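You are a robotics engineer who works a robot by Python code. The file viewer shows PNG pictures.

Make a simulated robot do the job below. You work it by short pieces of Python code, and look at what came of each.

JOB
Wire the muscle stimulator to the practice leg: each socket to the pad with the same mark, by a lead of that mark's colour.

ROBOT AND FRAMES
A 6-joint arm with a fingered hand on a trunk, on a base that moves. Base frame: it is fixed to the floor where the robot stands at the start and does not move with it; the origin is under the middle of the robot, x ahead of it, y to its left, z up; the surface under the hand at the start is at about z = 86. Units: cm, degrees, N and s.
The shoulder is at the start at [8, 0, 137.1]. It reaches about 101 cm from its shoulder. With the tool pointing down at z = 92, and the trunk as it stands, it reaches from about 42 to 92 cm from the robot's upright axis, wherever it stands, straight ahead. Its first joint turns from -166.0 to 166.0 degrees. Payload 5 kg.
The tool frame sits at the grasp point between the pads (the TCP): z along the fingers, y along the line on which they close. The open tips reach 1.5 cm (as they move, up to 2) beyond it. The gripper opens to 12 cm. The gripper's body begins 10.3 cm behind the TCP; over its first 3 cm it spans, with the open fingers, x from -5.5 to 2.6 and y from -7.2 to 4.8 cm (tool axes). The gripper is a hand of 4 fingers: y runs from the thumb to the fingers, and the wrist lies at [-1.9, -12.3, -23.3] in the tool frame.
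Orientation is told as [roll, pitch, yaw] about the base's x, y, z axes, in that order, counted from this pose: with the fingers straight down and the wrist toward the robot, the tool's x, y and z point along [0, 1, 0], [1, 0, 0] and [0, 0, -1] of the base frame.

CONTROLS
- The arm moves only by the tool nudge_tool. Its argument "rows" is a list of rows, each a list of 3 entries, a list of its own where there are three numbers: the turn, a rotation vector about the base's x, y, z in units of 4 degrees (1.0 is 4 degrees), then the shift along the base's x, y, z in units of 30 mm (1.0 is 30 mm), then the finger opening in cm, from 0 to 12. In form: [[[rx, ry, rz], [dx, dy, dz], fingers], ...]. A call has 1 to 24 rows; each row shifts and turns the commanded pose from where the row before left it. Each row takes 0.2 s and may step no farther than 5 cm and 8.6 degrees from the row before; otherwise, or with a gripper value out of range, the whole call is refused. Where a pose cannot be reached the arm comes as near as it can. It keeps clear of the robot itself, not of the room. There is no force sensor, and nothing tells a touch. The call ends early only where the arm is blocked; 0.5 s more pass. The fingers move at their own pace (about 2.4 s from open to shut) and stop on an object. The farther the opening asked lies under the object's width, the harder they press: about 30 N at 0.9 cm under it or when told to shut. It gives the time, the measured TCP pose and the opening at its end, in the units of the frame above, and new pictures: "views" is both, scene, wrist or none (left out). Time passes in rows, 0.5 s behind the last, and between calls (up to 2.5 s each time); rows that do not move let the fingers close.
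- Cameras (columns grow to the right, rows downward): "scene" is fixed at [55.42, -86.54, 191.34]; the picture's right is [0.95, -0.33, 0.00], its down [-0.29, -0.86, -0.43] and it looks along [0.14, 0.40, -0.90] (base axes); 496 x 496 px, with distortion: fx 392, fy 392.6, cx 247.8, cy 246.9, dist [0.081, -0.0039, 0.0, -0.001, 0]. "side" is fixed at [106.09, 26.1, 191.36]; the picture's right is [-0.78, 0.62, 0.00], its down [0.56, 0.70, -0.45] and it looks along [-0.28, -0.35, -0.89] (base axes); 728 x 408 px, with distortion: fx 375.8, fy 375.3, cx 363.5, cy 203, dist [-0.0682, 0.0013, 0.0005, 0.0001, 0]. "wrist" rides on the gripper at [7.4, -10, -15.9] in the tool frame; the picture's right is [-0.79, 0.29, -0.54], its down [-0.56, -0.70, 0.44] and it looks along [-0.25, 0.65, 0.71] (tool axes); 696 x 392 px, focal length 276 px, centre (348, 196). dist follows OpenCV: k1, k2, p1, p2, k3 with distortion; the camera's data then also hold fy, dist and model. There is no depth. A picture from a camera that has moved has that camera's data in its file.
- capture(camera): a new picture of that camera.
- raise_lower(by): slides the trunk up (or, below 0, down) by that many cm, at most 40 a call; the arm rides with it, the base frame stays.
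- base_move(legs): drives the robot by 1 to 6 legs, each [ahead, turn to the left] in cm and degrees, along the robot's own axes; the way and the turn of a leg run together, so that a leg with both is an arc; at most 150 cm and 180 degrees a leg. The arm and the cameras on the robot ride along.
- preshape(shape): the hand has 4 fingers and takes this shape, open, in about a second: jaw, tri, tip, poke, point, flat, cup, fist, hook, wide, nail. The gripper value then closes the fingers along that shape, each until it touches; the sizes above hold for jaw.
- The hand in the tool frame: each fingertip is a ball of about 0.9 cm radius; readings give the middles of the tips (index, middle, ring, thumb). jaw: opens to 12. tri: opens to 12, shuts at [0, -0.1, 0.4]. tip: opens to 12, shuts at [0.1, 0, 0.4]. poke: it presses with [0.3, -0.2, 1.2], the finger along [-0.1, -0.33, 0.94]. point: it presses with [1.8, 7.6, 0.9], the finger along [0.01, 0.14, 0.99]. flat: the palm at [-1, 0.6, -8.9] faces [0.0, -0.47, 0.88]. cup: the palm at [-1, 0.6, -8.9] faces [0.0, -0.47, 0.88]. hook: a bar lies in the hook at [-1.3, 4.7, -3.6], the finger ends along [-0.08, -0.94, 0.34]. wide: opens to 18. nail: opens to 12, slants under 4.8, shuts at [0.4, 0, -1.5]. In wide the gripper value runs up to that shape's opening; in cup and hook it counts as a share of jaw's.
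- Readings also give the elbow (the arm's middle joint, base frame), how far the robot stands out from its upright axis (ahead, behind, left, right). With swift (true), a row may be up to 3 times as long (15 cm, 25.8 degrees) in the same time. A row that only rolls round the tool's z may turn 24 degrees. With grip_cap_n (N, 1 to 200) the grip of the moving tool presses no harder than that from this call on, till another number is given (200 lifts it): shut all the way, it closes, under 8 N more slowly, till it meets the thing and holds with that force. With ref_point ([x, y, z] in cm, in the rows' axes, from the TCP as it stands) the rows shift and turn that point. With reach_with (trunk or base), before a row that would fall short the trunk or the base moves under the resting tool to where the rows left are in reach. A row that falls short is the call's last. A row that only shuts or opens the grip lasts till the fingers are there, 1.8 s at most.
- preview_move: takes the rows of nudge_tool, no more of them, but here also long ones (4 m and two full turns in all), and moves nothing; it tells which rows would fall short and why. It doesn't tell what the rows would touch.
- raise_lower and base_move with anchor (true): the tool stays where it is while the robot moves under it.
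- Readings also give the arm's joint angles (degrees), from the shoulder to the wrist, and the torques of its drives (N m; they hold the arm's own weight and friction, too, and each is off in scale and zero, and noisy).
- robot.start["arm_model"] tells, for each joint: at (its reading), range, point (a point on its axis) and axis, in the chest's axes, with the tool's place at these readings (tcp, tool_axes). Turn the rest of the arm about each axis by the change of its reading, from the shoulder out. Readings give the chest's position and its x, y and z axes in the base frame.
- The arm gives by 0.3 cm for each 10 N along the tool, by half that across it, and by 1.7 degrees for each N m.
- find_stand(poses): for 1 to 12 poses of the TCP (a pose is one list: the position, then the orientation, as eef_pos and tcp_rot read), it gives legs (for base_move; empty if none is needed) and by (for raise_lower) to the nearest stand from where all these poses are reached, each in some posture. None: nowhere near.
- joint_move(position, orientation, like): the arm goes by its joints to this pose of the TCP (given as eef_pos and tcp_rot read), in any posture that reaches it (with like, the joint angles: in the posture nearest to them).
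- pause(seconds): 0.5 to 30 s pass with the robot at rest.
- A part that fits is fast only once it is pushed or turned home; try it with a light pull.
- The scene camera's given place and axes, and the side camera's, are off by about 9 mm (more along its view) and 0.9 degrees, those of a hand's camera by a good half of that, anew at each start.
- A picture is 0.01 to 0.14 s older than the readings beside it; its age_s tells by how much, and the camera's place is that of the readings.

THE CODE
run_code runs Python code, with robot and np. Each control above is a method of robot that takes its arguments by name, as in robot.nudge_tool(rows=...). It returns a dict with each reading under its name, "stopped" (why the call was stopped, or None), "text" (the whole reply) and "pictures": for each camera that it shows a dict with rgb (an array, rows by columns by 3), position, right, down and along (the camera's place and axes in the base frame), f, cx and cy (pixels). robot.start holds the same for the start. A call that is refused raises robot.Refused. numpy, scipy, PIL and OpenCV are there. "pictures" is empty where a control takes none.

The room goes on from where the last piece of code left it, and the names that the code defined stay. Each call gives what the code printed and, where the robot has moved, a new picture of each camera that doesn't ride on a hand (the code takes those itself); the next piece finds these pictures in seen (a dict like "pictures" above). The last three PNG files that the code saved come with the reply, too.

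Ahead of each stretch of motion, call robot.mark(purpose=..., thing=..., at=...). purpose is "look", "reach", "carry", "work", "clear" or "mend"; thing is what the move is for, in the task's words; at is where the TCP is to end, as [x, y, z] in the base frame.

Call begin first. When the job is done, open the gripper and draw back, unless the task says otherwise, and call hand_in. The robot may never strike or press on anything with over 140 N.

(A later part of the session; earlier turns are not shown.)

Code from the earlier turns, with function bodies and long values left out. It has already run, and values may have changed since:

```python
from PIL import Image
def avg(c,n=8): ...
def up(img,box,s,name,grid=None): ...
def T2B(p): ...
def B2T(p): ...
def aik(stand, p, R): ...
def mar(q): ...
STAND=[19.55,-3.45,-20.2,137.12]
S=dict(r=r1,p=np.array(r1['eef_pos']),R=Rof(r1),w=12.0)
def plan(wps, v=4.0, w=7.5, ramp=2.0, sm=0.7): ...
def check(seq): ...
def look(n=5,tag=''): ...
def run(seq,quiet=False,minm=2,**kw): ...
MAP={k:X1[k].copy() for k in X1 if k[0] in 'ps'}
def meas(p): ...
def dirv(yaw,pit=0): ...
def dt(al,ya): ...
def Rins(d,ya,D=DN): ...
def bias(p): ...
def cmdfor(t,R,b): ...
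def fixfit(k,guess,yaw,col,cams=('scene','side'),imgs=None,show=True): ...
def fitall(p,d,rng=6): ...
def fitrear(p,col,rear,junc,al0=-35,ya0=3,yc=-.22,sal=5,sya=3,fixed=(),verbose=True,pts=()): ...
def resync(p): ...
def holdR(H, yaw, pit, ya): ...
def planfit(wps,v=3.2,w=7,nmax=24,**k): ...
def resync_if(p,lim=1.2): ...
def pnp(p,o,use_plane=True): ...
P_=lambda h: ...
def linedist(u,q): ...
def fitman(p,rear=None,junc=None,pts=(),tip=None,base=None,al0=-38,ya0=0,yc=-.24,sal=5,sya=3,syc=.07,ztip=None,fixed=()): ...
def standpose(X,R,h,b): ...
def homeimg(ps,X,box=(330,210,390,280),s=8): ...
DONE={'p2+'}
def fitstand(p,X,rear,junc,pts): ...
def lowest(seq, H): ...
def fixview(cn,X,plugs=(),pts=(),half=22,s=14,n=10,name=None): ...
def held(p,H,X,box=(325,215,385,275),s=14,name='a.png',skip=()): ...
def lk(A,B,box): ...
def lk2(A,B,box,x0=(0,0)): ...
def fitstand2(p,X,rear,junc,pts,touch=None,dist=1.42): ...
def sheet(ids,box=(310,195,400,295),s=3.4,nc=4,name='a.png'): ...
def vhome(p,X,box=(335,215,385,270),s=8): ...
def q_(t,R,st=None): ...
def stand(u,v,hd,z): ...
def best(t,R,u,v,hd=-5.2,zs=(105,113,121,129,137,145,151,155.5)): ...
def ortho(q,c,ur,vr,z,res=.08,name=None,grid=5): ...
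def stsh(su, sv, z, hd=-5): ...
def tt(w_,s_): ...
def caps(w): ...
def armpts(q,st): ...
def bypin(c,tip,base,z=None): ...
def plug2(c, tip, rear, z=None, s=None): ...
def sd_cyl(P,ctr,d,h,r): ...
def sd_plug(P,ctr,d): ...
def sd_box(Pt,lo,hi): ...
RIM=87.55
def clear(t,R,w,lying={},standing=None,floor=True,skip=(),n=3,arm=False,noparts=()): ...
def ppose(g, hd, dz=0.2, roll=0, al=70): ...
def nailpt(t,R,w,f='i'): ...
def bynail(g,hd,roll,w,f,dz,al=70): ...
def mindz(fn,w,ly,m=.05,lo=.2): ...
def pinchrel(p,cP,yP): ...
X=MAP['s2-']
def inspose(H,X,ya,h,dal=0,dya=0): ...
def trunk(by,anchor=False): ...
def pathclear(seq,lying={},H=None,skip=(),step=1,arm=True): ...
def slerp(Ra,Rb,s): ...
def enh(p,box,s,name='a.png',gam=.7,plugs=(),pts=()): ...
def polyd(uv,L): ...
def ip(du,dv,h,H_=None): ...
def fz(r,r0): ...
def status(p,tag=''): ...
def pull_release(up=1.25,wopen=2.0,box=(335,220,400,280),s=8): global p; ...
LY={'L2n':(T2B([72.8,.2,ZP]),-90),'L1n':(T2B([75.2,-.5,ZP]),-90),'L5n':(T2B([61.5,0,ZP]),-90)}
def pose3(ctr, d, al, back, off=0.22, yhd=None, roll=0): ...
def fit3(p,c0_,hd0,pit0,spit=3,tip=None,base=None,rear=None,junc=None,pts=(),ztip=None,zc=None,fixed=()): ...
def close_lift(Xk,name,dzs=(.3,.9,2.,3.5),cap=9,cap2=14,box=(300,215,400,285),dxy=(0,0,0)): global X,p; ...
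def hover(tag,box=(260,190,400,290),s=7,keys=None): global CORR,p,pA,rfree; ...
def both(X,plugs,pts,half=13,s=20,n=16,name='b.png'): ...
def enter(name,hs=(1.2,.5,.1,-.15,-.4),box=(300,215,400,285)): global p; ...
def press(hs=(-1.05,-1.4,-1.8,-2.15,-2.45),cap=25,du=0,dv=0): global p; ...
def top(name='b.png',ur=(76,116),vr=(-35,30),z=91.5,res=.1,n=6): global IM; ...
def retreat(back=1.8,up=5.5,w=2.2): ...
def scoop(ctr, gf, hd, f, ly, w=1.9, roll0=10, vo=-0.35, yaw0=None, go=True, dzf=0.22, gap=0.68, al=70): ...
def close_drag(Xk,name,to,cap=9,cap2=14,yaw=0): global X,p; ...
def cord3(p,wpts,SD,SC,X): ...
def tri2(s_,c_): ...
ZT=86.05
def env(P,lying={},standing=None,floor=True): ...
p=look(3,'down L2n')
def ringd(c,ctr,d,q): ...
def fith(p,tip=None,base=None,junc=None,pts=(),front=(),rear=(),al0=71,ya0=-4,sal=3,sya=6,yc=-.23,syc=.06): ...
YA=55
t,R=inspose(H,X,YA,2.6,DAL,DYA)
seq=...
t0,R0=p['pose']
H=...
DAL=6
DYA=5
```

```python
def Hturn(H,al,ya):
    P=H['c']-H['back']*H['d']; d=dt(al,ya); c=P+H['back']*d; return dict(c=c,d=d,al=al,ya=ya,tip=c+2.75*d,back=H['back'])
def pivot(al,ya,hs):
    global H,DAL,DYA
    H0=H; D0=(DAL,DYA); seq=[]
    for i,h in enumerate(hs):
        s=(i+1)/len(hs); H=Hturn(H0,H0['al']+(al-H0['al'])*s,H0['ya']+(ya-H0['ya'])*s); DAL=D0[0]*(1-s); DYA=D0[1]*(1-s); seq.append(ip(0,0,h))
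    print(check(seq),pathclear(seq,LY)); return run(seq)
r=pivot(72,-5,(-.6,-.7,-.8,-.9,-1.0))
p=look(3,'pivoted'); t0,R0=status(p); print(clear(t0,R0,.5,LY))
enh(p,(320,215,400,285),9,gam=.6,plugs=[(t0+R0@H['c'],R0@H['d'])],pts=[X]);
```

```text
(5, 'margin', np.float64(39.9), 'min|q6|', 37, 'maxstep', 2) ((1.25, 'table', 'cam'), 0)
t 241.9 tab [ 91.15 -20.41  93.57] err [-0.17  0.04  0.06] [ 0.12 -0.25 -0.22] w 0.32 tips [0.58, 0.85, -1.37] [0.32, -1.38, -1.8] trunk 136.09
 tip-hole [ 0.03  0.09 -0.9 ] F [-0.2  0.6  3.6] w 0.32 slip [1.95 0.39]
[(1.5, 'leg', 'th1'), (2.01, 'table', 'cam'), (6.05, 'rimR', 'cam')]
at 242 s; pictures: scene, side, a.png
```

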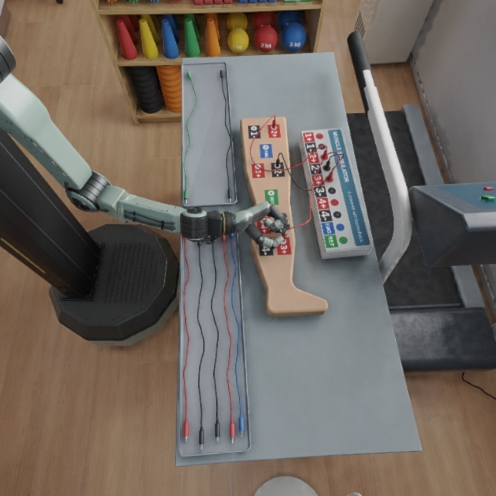

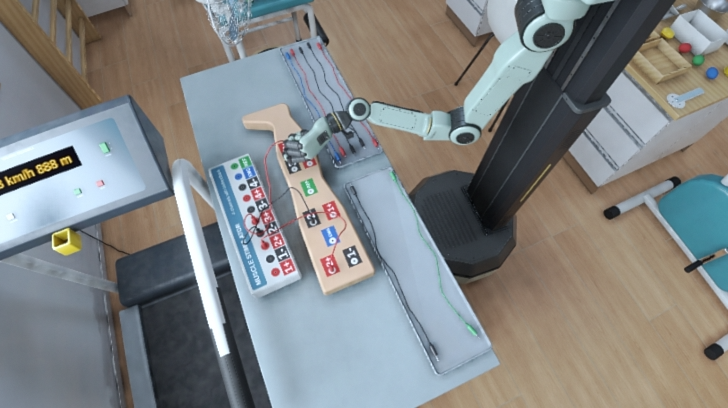

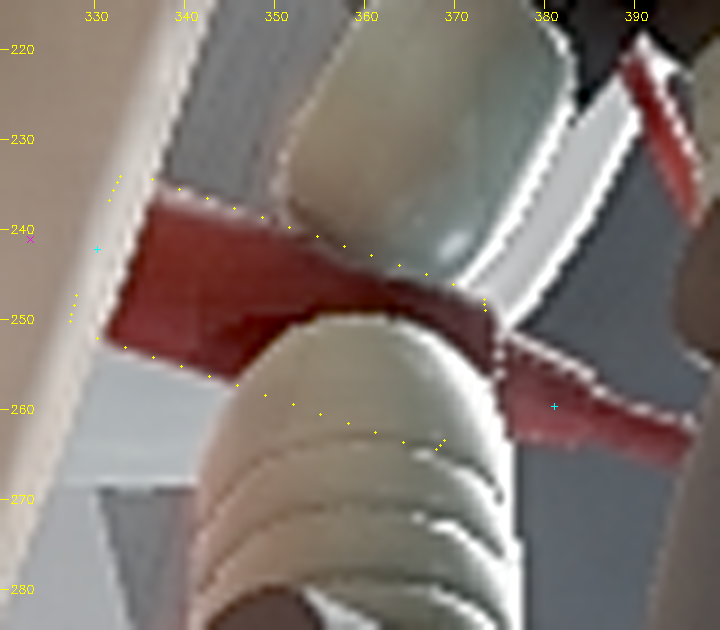

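```python
press(hs=(-1.25,-1.6,-2.0,-2.3,-2.5),cap=25,dv=-.05)
```

```text
t 243.3 tab [ 91.1  -20.45  92.61] err [-0.22  0.05  0.6 ] [ 0.08 -0.47 -0.34] w 0.25 tips [0.51, 0.81, -1.51] [0.16, -1.25, -1.73] trunk 136.14
 tip-hole [ 0.03  0.08 -1.79] F [-2.3  2.  11.3] w 0.25 slip [-15.43 -51.41]
at 243 s; pictures: scene, side, a.png
```

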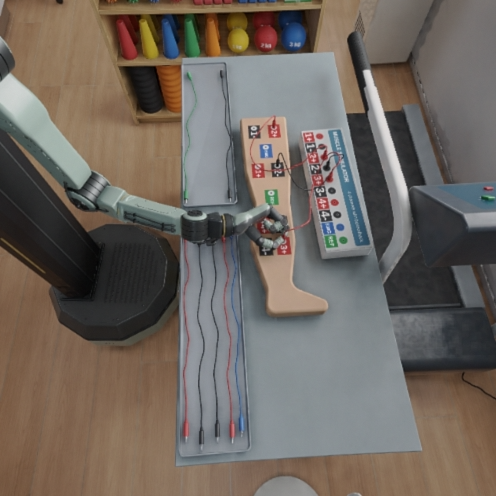

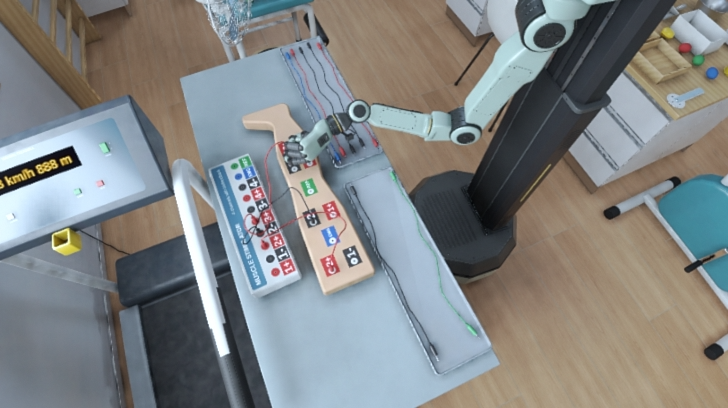

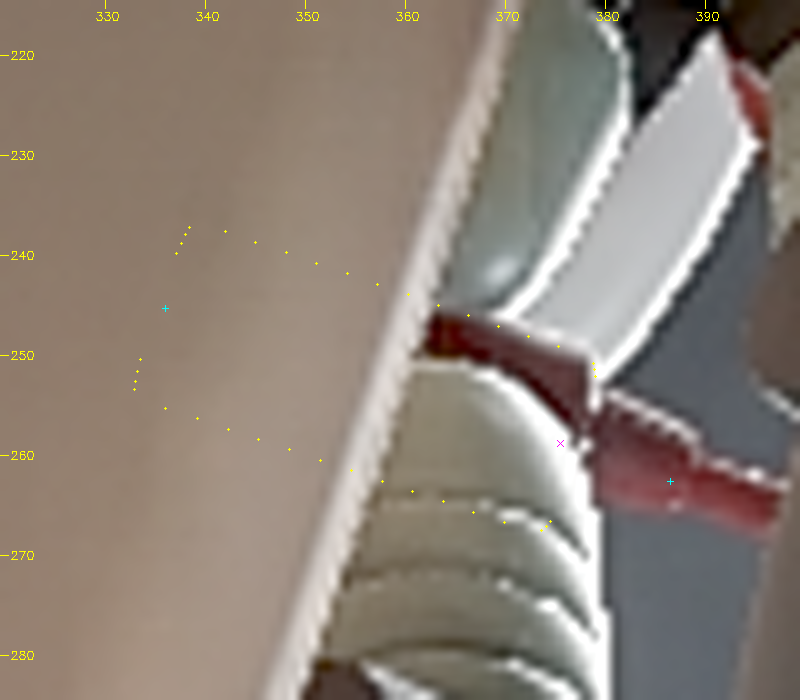

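```python
pull_release(up=1.1)
HN=dict(al=70.5,ya=-4,d=dt(70.5,-4),tip=np.array([3.35,-.5,-.05])); z0=STAND[3]
for k in('s1-','s1+'):
 for z in(136,129,123):
  STAND[3]=z
  for ya in(0,8,15,25):
    t,R=inspose(HN,MAP[k],ya,-1.9,2,1); q=aik(STAND,t,R); print(k,z,ya,None if q is None else q.round(),round(mar(q)),clear(t,R,.5,standing=DONE|{'p3+'},arm=True,n=3))
STAND[3]=z0
```

```text
t 244.1 tab [ 91.08 -20.43  92.74] err [-0.24  0.07 -0.37] [ 0.02  0.31 -0.09] w 0.23 tips [0.46, 0.92, -1.41] [0.35, -1.42, -1.57] trunk 136.02
pull F [ 2.9 -1.4 -5.6] rise 0.13
t 245.0 tab [ 91.15 -20.56  92.6 ] err [-0.17 -0.06 -0.21] [ 0.18  0.2  -0.29] w 1.28 tips [0.5, 1.51, -1.55] [0.32, -1.9, -1.64] trunk 136.04
s1- 136 0 None -99 [(0.49, 'stim', 'idx1'), (1.79, 'leg', 'cam'), (3.07, 's2+', 'idx1')]
s1- 136 8 None -99 [(0.16, 'leg', 'cam'), (0.49, 'stim', 'idx1'), (3.01, 's2+', 'th1')]
s1- 136 15 [-29.  51.  27. -79. -58.  20.] 25 [(-1.11, 'leg', 'cam'), (0.49, 'stim', 'idx1'), (2.46, 'p2+', 'cam')]
s1- 136 25 [-28.  40.  49. -71. -49.   4.] 47 [(-1.11, 'leg', 'cam'), (0.49, 'stim', 'idx1'), (1.06, 'p2+', 'cam')]
s1- 129 0 None -99 [(0.49, 'stim', 'idx1'), (1.79, 'leg', 'cam'), (3.07, 's2+', 'idx1')]
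s1- 129 8 [-30.  55.  31. -75. -67.  14.] 29 [(0.16, 'leg', 'cam'), (0.49, 'stim', 'idx1'), (3.01, 's2+', 'th1')]
s1- 129 15 [-29.  47.  47. -70. -62.   2.] 45 [(-1.11, 'leg', 'cam'), (0.49, 'stim', 'idx1'), (2.46, 'p2+', 'cam')]
s1- 129 25 [-28.  40.  61. -62. -54. -10.] 59 [(-1.11, 'leg', 'cam'), (0.49, 'stim', 'idx1'), (1.06, 'p2+', 'cam')]
s1- 123 0 None -99 [(0.49, 'stim', 'idx1'), (1.79, 'leg', 'cam'), (3.07, 's2+', 'idx1')]
s1- 123 8 [-30.  54.  44. -71. -70.   2.] 42 [(0.16, 'leg', 'cam'), (0.49, 'stim', 'idx1'), (3.01, 's2+', 'th1')]
s1- 123 15 [-29.  48.  56. -66. -66.  -8.] 49 [(-1.11, 'leg', 'cam'), (0.49, 'stim', 'idx1'), (2.46, 'p2+', 'cam')]
s1- 123 25 [-28.  41.  69. -57. -58. -19.] 57 [(-1.11, 'leg', 'cam'), (0.49, 'stim', 'idx1'), (1.06, 'p2+', 'cam')]
s1+ 136 0 None -99 [(0.49, 'stim', 'idx1'), (3.95, 'table', 'cam'), (5.18, 'leg', 'thenar')]
s1+ 136 8 None -99 [(0.49, 'stim', 'idx1'), (3.95, 'table', 'cam'), (4.33, 'leg', 'cam')]
s1+ 136 15 None -99 [(0.49, 'stim', 'idx1'), (2.63, 'leg', 'cam'), (3.95, 'table', 'cam')]
s1+ 136 25 [-31.  44.  41. -74. -51.   9.] 39 [(-0.13, 'leg', 'cam'), (0.49, 'stim', 'idx1'), (3.59, 'p2+', 'wrist')]
s1+ 129 0 None -99 [(0.49, 'stim', 'idx1'), (3.95, 'table', 'cam'), (5.18, 'leg', 'thenar')]
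s1+ 129 8 None -99 [(0.49, 'stim', 'idx1'), (3.95, 'table', 'cam'), (4.33, 'leg', 'cam')]
s1+ 129 15 [-33.  52.  38. -73. -64.   8.] 36 [(0.49, 'stim', 'idx1'), (2.63, 'leg', 'cam'), (3.95, 'table', 'cam')]
s1+ 129 25 [-31.  43.  56. -65. -56.  -6.] 54 [(-0.13, 'leg', 'cam'), (0.49, 'stim', 'idx1'), (3.59, 'p2+', 'wrist')]
s1+ 123 0 None -99 [(0.49, 'stim', 'idx1'), (3.95, 'table', 'cam'), (5.18, 'leg', 'thenar')]
s1+ 123 8 [-33.  59.  33. -73. -72.   8.] 31 [(0.49, 'stim', 'idx1'), (3.95, 'table', 'cam'), (4.33, 'leg', 'cam')]
s1+ 123 15 [-33.  51.  49. -69. -67.  -3.] 47 [(0.49, 'stim', 'idx1'), (2.63, 'leg', 'cam'), (3.95, 'table', 'cam')]
s1+ 123 25 [-31.  44.  63. -60. -60. -15.] 55 [(-0.13, 'leg', 'cam'), (0.49, 'stim', 'idx1'), (3.04, 'rimL', 'arm')]
at 245 s; pictures: scene, side, a.png
```

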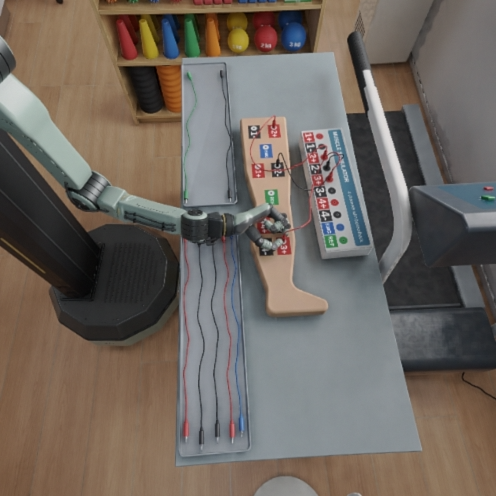

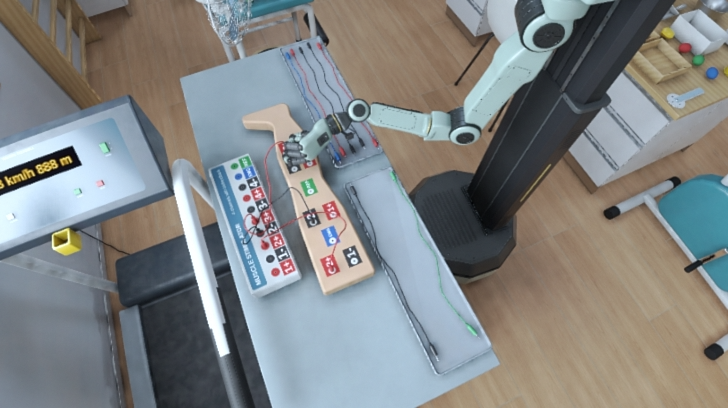

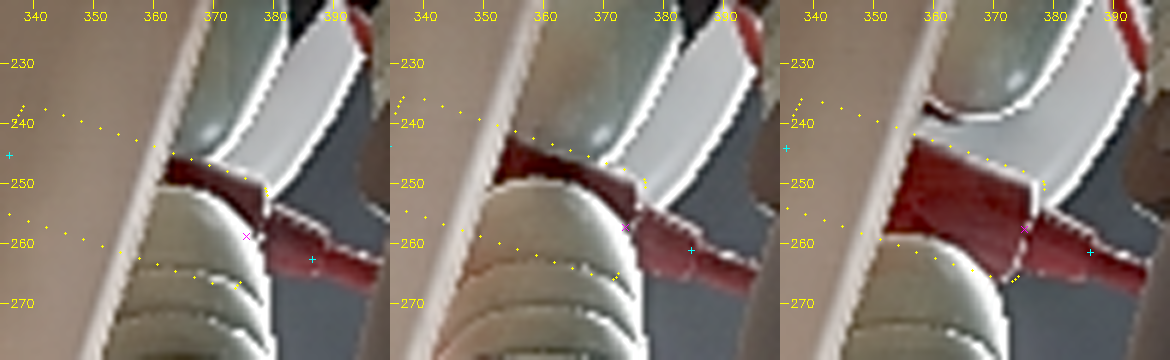

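```python
DONE.add('p3+')
th,Rh=ppose(LY['L1f'][0]+T2B([-1.0,-1.5,0]),92,4.5,8)
robot.mark(purpose='reach',thing='black lead, far plug',at=[float(x) for x in th-[0,0,4.2]])
seq=planfit(retreat()+[(T2B([84,-12,107]),slerp(S['R'],Rh,.2),2.2),(T2B([76,20,106]),slerp(S['R'],Rh,.7),2.2),(th+T2B([0,-5,4]),slerp(S['R'],Rh,.97),2.),(th,Rh,1.9,.6)],v=4.6,w=7.5,ramp=2); print(check(seq),pathclear(seq[4:],LY))
r=run(seq)
p=look(6,'hov L1f'); enh(p,(280,190,420,320),6,gam=.8,plugs=[(LY['L1f'][0],dirv(LY['L1f'][1]))],pts=[T2B([76.85,v,RIM]) for v in(50,53,56)]);
```

```text
(24, 'margin', np.float64(8.2), 'min|q6|', 41, 'maxstep', 15) ((3.21, 'L1f', 'idx1'), 19)
t 250.9 tab [74.05 50.51 90.17] err [-0.17  0.06 -0.03] [ 0.11 -0.2   0.01] w 2.09 tips [0.39, 1.91, -1.47] [0.28, -2.02, -1.72] trunk 136.05
at 251 s; pictures: scene, side, a.png
```

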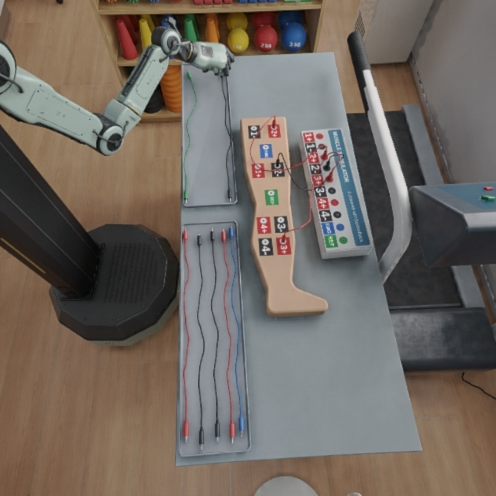

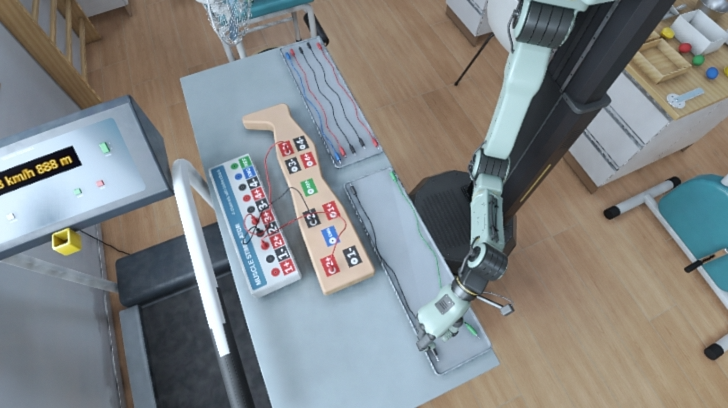

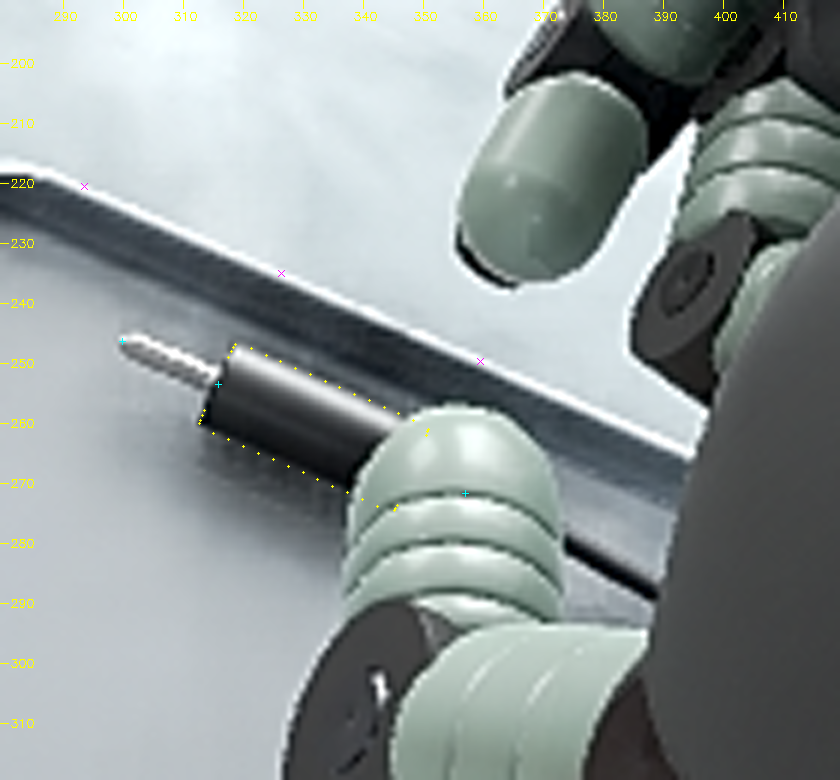

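```python
ly={k:v for k,v in LY.items() if k!='L1f'}
W=scoop(LY['L1f'][0],T2B([71.4,51.0,0]),96,'i',ly,yaw0=90,al=69)
p=look(4,'down L1f'); enh(p,(295,195,410,290),7,gam=.8);
```

```text
sweep 3.1 [(np.float64(0.95), np.float64(0.86)), (np.float64(0.74), np.float64(0.6)), (np.float64(0.61), np.float64(0.43)), (np.float64(0.53), np.float64(0.28))] [(0.37, 'rimL', 'idx2'), (2.06, 'L5f', 'th1'), (17.01, 'leg', 'palm')] 45.0
t 253.1 tab [71.33 51.17 85.94] err [-0.26 -0.   -0.02] [0.18 0.11 0.11] w 2.09 tips [0.39, 1.91, -1.47] [0.26, -1.96, -1.7] trunk 136.06
[87.44 87.63]
at 253 s; pictures: scene, side, a.png
```

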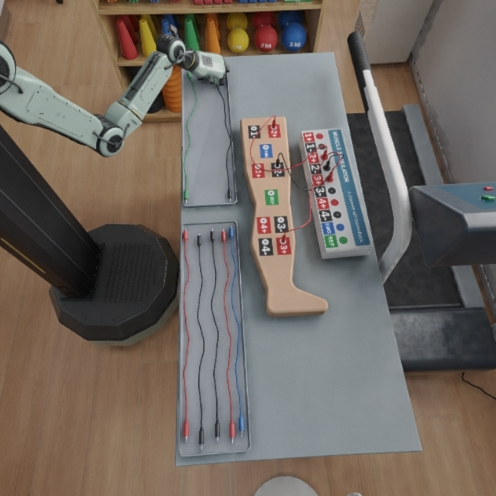

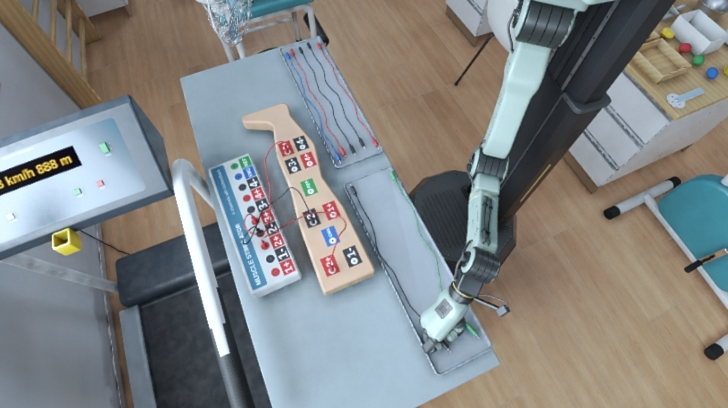

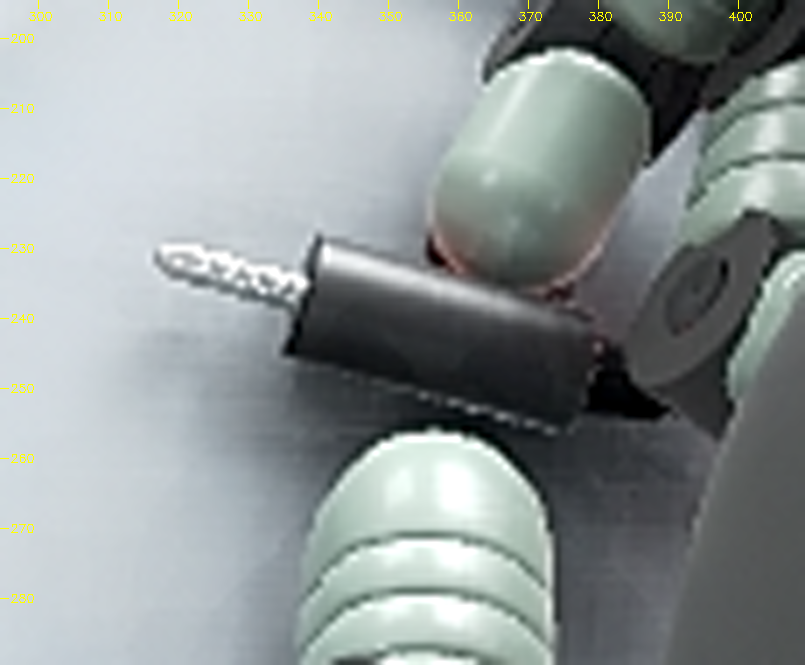

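```python
S['p']=S['p'].copy(); r=run([(S['p']-.17*dirv(96)+[0,0,-.05],S['R'],1.9)],quiet=True)
close_lift('s1-','black lead plug to socket 1-',dzs=(.3,.9,2.,4.))
LY.pop('L1f'); LY.pop('L1n',None)
YA=5; DAL=2; DYA=1
def pd(ya,H_=None): return Rins((HN if H_ is None else H_)['d'],ya)
t,R=inspose(HN,X,YA,2.5,DAL,DYA); R0=S['R']
wp=[(T2B([72,50,108]),slerp(R0,pd(35),.55),0.),(T2B([78,46,128]),pd(35),0.),(T2B([87,45,136]),pd(38),0.,.8),(T2B([91,42,131]),pd(36),0.,.5),(T2B([100,24,121]),pd(22),0.,.8),(t+[0,0,11],R,0.,.8)]
seq=plan(wp,v=4,w=7,ramp=2.5); print(check(seq)); print([None if aik(STAND,a,b_) is None else aik(STAND,a,b_).round() for a,b_,w in seq[::4]])
```

```text
t 254.6 tab [71.45 51.05 85.97] err [-0.15  0.05  0.06] [0.09 0.   0.01] w 0.74 tips [0.48, 1.17, -1.4] [0.27, -1.48, -1.68] trunk 136.05
[87.44 87.64]
t 255.9 tab [71.34 50.98 89.77] err [-0.27 -0.03 -0.14] [0.09 0.   0.01] w 0.44 tips [0.55, 0.98, -1.33] [0.21, -1.35, -1.75] trunk 136.05
(37, 'margin', np.float64(14.0), 'min|q6|', 74, 'maxstep', 7)
[array([-55.,  22.,  95., -13., -78.,  49.]), array([-61.,  32.,  94., -29., -93.,  34.]), array([ -68.,   42.,   88.,  -50., -101.,   11.]), array([-69.,  51.,  83., -67., -97., -17.]), array([-65.,  59.,  79., -69., -89., -34.]), array([-58.,  62.,  74., -64., -84., -34.]), array([-51.,  56.,  75., -64., -81., -31.]), array([-42.,  52.,  73., -64., -78., -25.]), array([-35.,  52.,  58., -68., -75., -11.]), array([-30.,  57.,  41., -72., -74.,   2.])]
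at 256 s; pictures: scene, side, a.png
```

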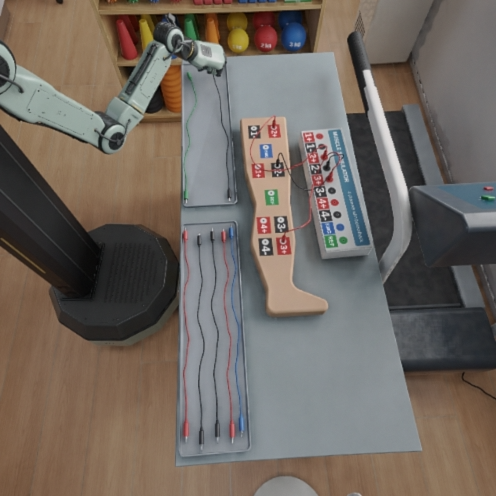

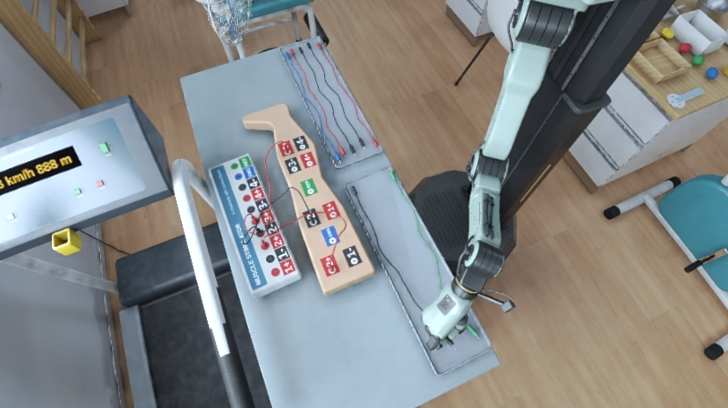

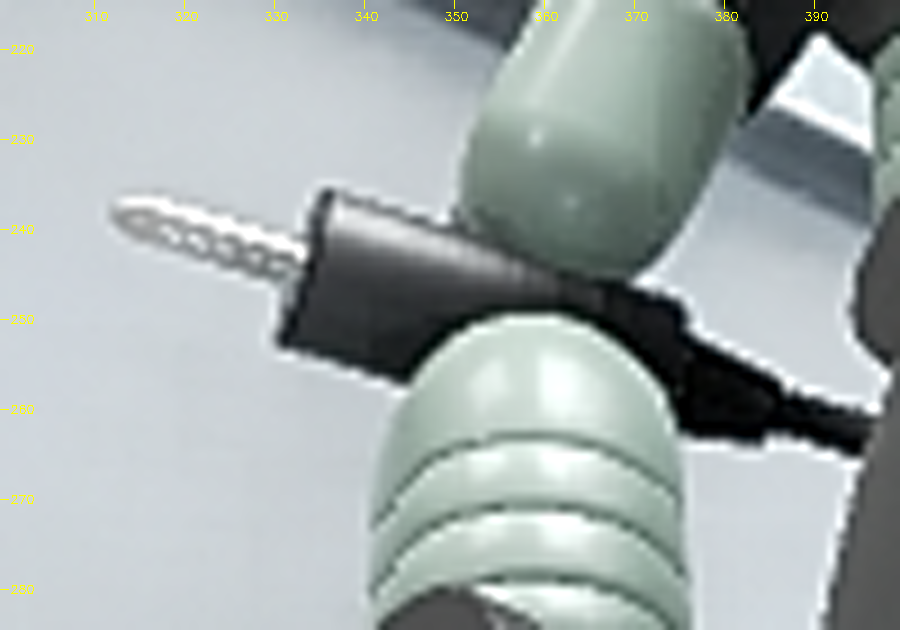

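```python
H=fith(p,tip=(311.8,237.8),base=(333,244.5),junc=(385,260.3),pts=[(337,235.7),(348,239.2),(332,253),(343,256.7),(373,247.3)],al0=69.5,ya0=-5,sal=2)
seq=planfit(wp[:3],v=3.8,w=7,ramp=3); print(check(seq)); r=run(seq)
```

```text
in hand [ 0.64 -0.28 -1.02 69.   -4.88] sd [0.05 0.06 0.09 1.99 1.29] tip [ 3.2  -0.51 -0.03] worst 1.7 back 0.41 off 0.39
(21, 'margin', np.float64(14.0), 'min|q6|', 78, 'maxstep', 7)
t 260.6 tab [ 86.86  45.04 135.82] err [-0.14  0.04 -0.18] [-0.16 -0.12 -0.11] w 0.38 tips [0.52, 1.12, -1.42] [0.35, -1.27, -1.7] trunk 136.05
at 261 s; pictures: scene, side
```

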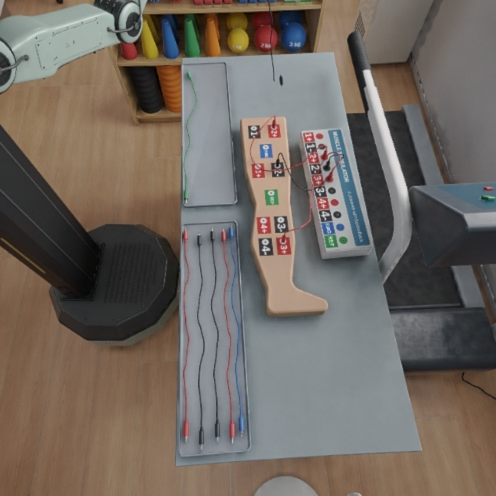

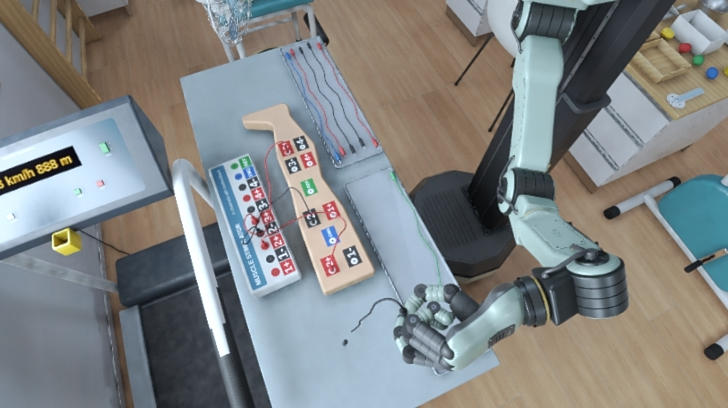

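```python
ims=[]
for i in range(4):
    a=robot.capture(camera='scene'); b_=robot.capture(camera='side'); print(a['text'][:80].replace('\n',' '))
    ims.append(np.vstack([up(a['pictures']['scene']['rgb'],(235,40,305,110),4,None),up(b_['pictures']['side']['rgb'],(330,290,400,360),4,None)]))
Image.fromarray(np.hstack(ims)).save('a.png')
```

```text
taken
taken
taken
taken
at 264 s; pictures: a.png
```

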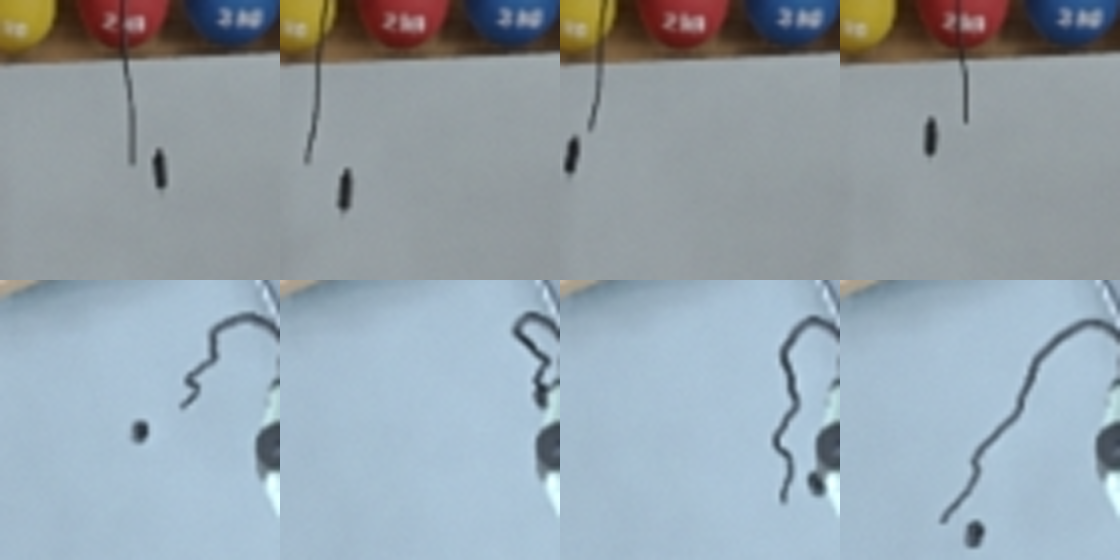

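```python
t,R=inspose(H,X,YA,2.4,DAL,DYA)
wp2=[(T2B([92,45,134.5]),pd(37),0.,.35),(T2B([93.5,42,128]),pd(35),0.,.4),(T2B([100,25,120]),pd(22),0.,.8),(t+[0,0,11],R,0.,.8)]
seq=planfit(wp2,v=3.8,w=7,ramp=2); print(check(seq),pathclear(seq,LY)); r=run(seq); r=trunk(-11)
hover('hov s1-',keys=('s1+','s1-','s3-','s4+'),box=(250,190,400,310),s=6.5)
top(ur=(72,116),vr=(-5,55),z=89,res=.1,n=4)
```

```text
(24, 'margin', np.float64(29.5), 'min|q6|', 73, 'maxstep', 5) ((9.56, 'rail', 'idx2'), 23)
t 272.3 tab [105.95  11.17 108.18] err [-0.15 -0.03 -0.07] [-0.18 -0.24 -0.11] w 0.34 tips [0.57, 0.98, -1.37] [0.26, -1.44, -1.78] trunk 136.05
t 274.1 trunk 125.33 tab [105.75  11.19  97.26] err [-0.35 -0.02  0.01] w 0.34 None
   s1+ [280.08 176.05] [-0.03  0.13] r 1.19 n 43 rms 0.009 con 116
   s2- [275.31 278.76] [-0.13  0.31] r 1.17 n 42 rms 0.028 con 102
   s4- [273.01 334.58] [-0.18  0.81] r 1.12 n 39 rms 0.045 con 80
pnp ['s1+'] [-0.05 -0.05  0.03] res 0.2
tip-hole [-0.36 -0.06  2.47] bias [-0.37 -0.06  0.07]
at 274 s; pictures: scene, side, a.png, b.png
```

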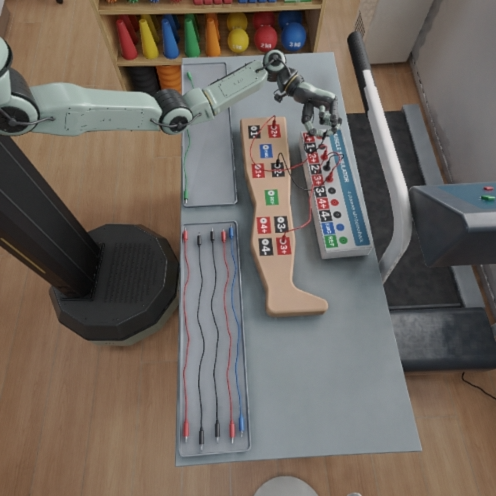

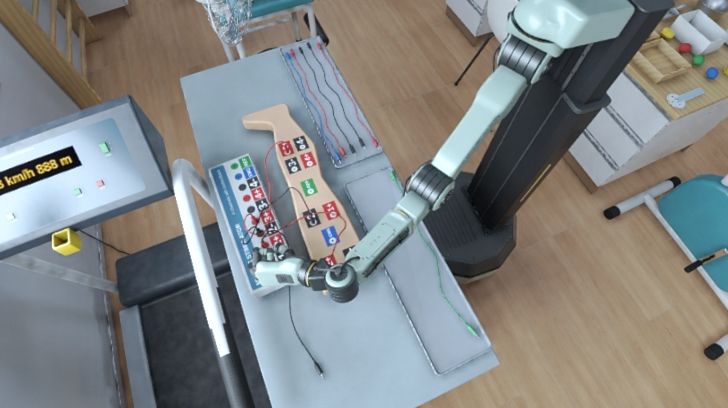

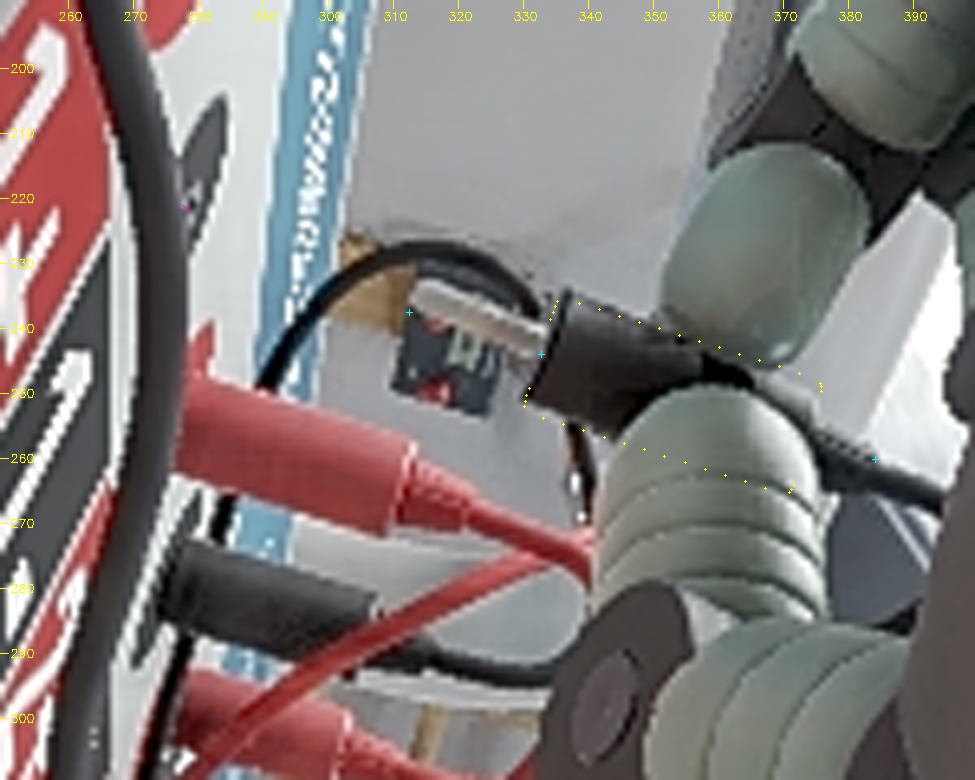

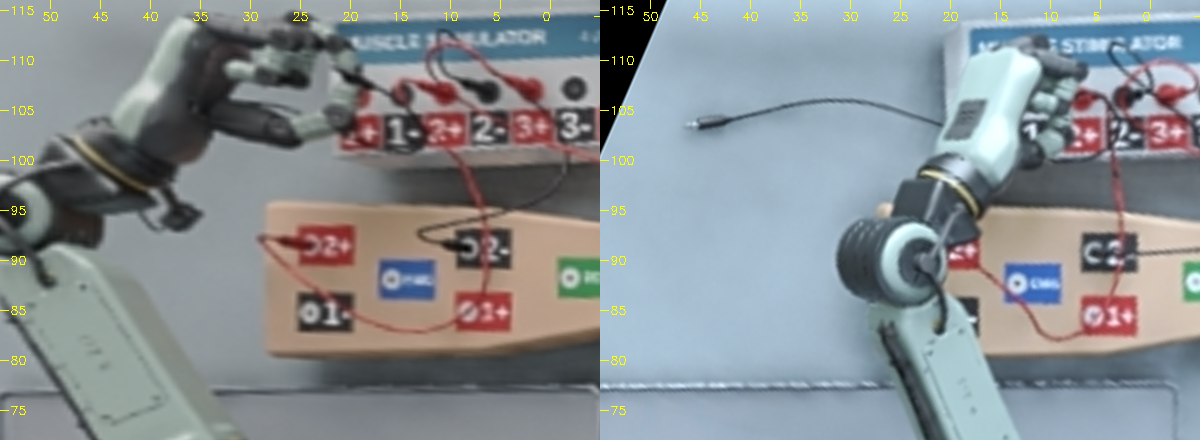

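```python
H=fith(p,tip=(312.9,234.2),base=(333.3,242),junc=(383.3,262.3),pts=[(338,234.4),(349,238.8),(331,251.6),(343,256.6)],al0=70.5,ya0=-2,sal=2,yc=-.25)
t0,R0=p['pose']; enh(p,(303,222,398,275),10,gam=.8,plugs=[(t0+R0@H['c'],R0@H['d'])])
for ya in(1,3,5):
    t,R=inspose(H,X,ya,-1.9,2,0); q=aik(STAND,t,R); print(ya,None if q is None else q.round(),clear(t,R,.5,arm=True))
for z in(125,117,110):
  for hd in(80,100,120):
    st=list(STAND); st[3]=z; q=aik(st,*ppose(T2B([104,43,0]),hd,-.45)); print(z,hd,None if q is None else q.round())
```

```text
in hand [ 0.69 -0.29 -1.03 70.75 -0.99] sd [0.04 0.06 0.1  1.91 1.28] tip [ 3.28 -0.34 -0.13] worst 0.8 back 0.43 off 0.38
1 None [(0.34, 'stim', 'idx1'), (1.6, 'leg', 'cam'), (3.05, 's2+', 'idx1')]
3 [-30.  64.  20. -75. -72.  16.] [(0.34, 'stim', 'idx1'), (1.21, 'leg', 'cam'), (3.08, 's2+', 'th1')]
5 [-30.  59.  30. -73. -71.  10.] [(0.34, 'stim', 'idx1'), (0.8, 'leg', 'cam'), (3.04, 's2+', 'th1')]
125 80 [-34.  61.  33. -12. -53.  49.]
125 100 [-30.  66.  20.   9. -46.  18.]
125 120 None
117 80 [-34.  62.  44. -11. -65.  47.]
117 100 [-30.  65.  37.   7. -61.  20.]
117 120 None
110 80 [-34.  66.  47. -10. -73.  45.]
110 100 [-30.  68.  41.   7. -69.  21.]
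110 120 None
at 274 s; pictures: a.png
```

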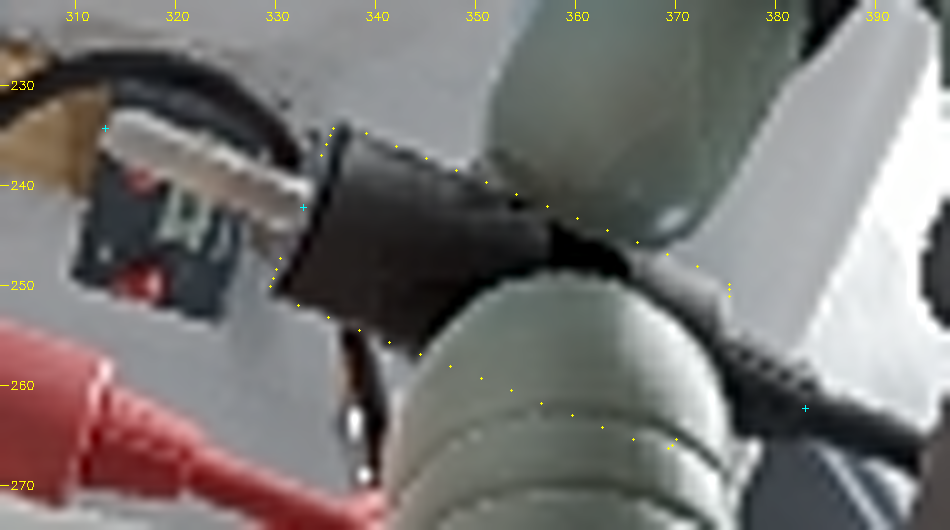

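```python
b=bias(p); DAL=2; DYA=0
def near(keys=None,hs=(1.7,1.,.55),box=(280,205,400,285)):
    r=run([ip(0,0,h) for h in hs]); hover('near',keys=keys,box=box,s=8)
near(('s1+','s1-'))
```

```text
t 274.9 tab [106.17  11.23  95.34] err [-0.28 -0.   -0.05] [ 0.06 -0.   -0.3 ] w 0.38 tips [0.57, 0.98, -1.37] [0.26, -1.44, -1.78] trunk 125.33
   s2+ [298.5  262.96] [-0.33  0.64] r 1.11 n 41 rms 0.033 con 86
   s2- [293.12 286.41] [-0.44  0.9 ] r 1.10 n 41 rms 0.050 con 81
tip-hole [0.1  0.   0.45] bias [-0.26 -0.07 -0.04]
at 275 s; pictures: scene, side, a.png
```

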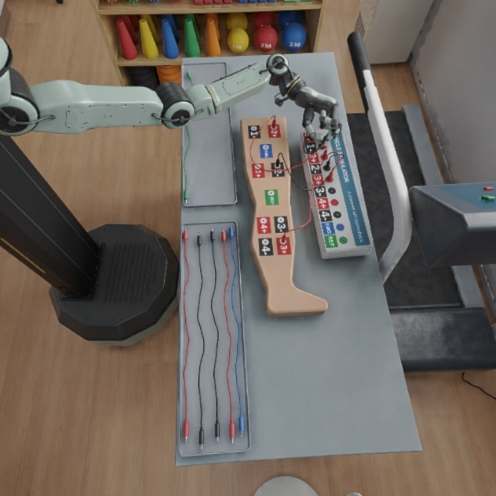

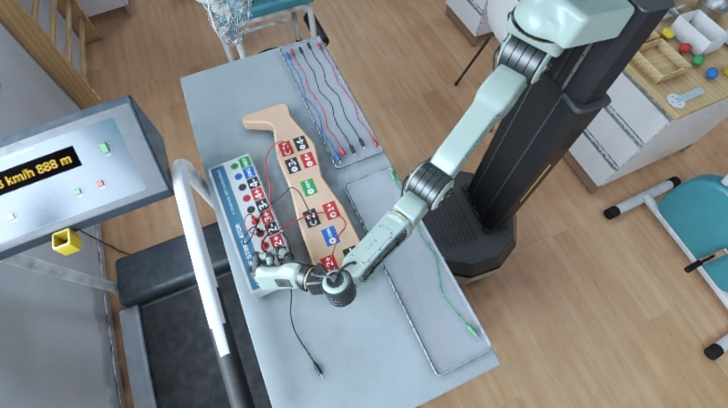

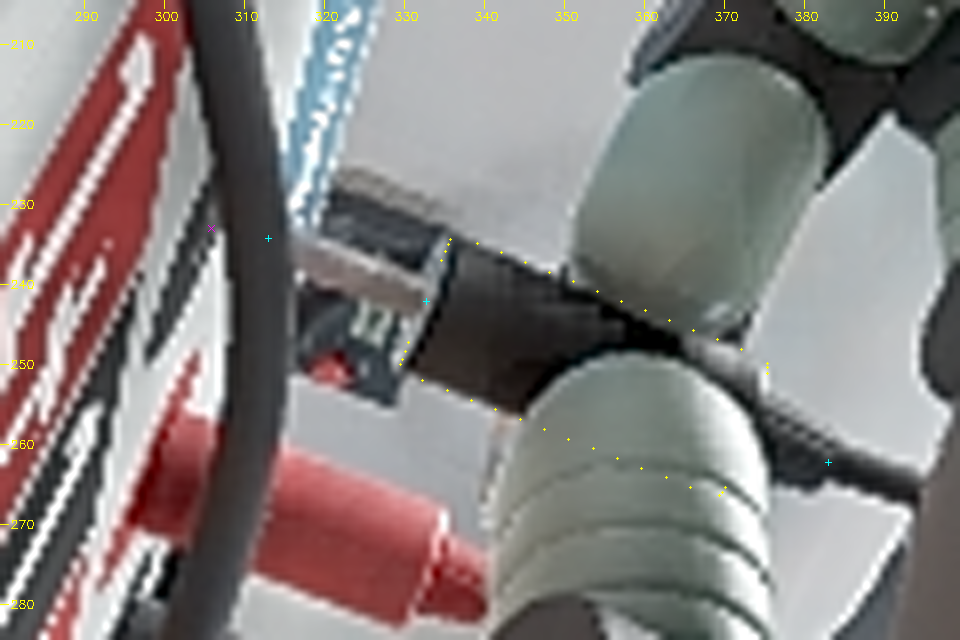

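```python
CORR=T2B([-.05,-.05,.03]); t0,R0=meas(p); p['pose']=(t0+CORR,R0); b=bias(p)
enter('black lead plug into socket 1-',hs=(.15,-.15,-.45,-.7))
```

```text
(4, 'margin', np.float64(29.3), 'min|q6|', 72, 'maxstep', 1) [(0.34, 'stim', 'idx1'), (0.8, 'leg', 'cam'), (3.04, 's2+', 'th1')]
t 276.2 tab [106.21  11.21  94.41] err [-0.18 -0.08  0.19] [ 0.31 -0.25  0.25] w 0.42 tips [0.57, 0.98, -1.37] [0.2, -1.48, -1.7] trunk 125.33
 tip-hole [ 0.04  0.01 -0.47] F [ 0.1 -0.2  3.3] w 0.42 slip [ 3.1  -0.06]
rear [1.9  0.01]
at 276 s; pictures: scene, side, a.png
```

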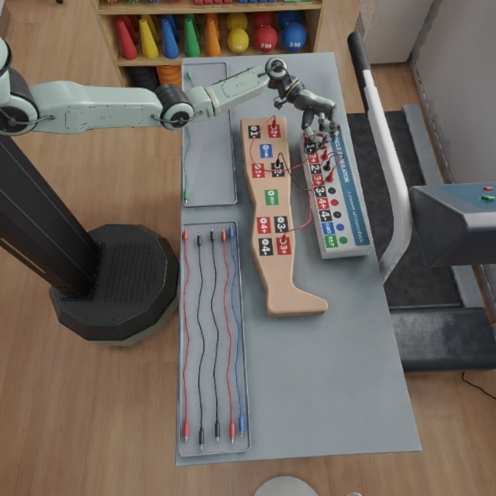

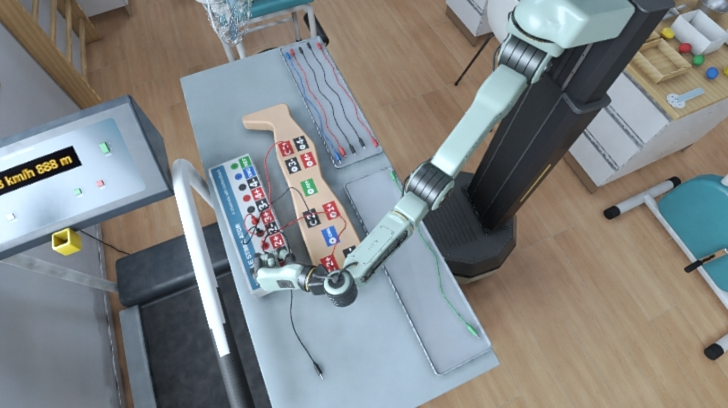

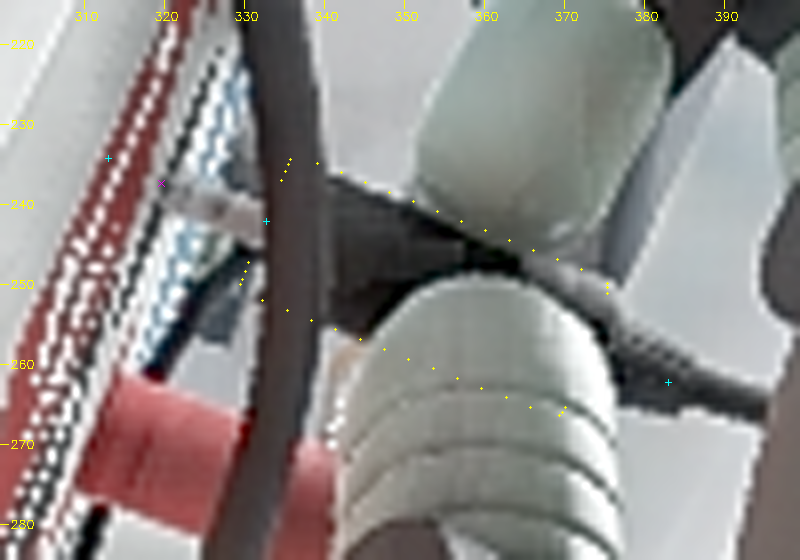

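```python
press(hs=(-.9,-1.3,-1.7,-2.1,-2.45,-2.7),cap=26)
```

```text
t 277.8 tab [106.05  11.49  93.22] err [-0.34  0.19  1.  ] [ 0.45 -0.74  0.25] w 0.21 tips [0.57, 0.98, -1.37] [0.03, -1.31, -1.65] trunk 125.38
 tip-hole [-0.03  0.31 -1.64] F [-2.6  0.7 15.2] w 0.21 slip [8.16 3.2 ]
at 278 s; pictures: scene, side, a.png
```

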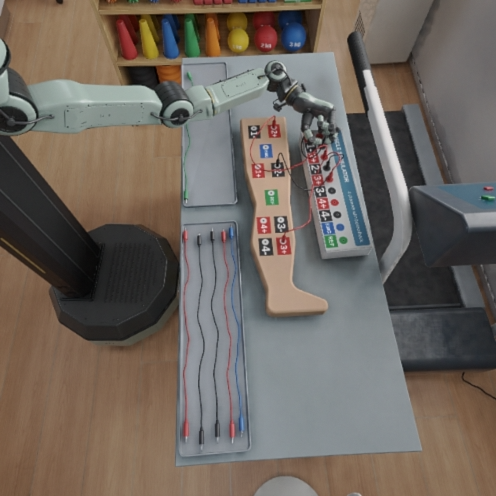

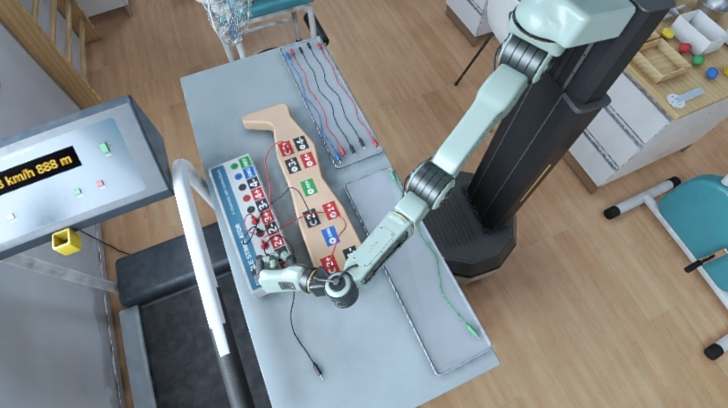

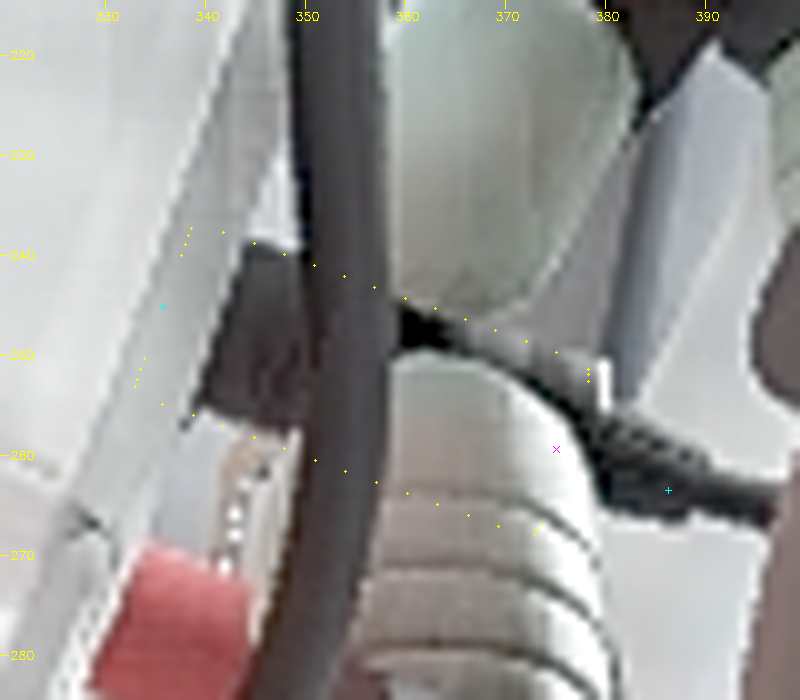

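```python
pull_release(up=1.3)
IM=dict(scene=avg('scene',8),side=avg('side',8)); ZPT=ZT+.59
cN,yN=fixfit('L1n',T2B([104,44,ZPT]),98,'black',cams=('side',),imgs=IM)
```

```text
t 278.5 tab [106.03  11.39  93.19] err [-0.35  0.1  -0.33] [0.28 0.05 0.35] w 0.24 tips [0.57, 0.98, -1.37] [0.28, -1.34, -1.65] trunk 125.3
pull F [-1.8  1.9 -2.8] rise -0.03
t 279.4 tab [106.16  11.32  93.16] err [-0.23  0.03 -0.06] [ 0.3  -0.15  0.25] w 0.68 tips [0.55, 1.18, -1.45] [0.26, -1.6, -1.72] trunk 125.33
L1n side [104.18  43.73] 100.1 1.05
at 280 s; pictures: scene, side, a.png
```

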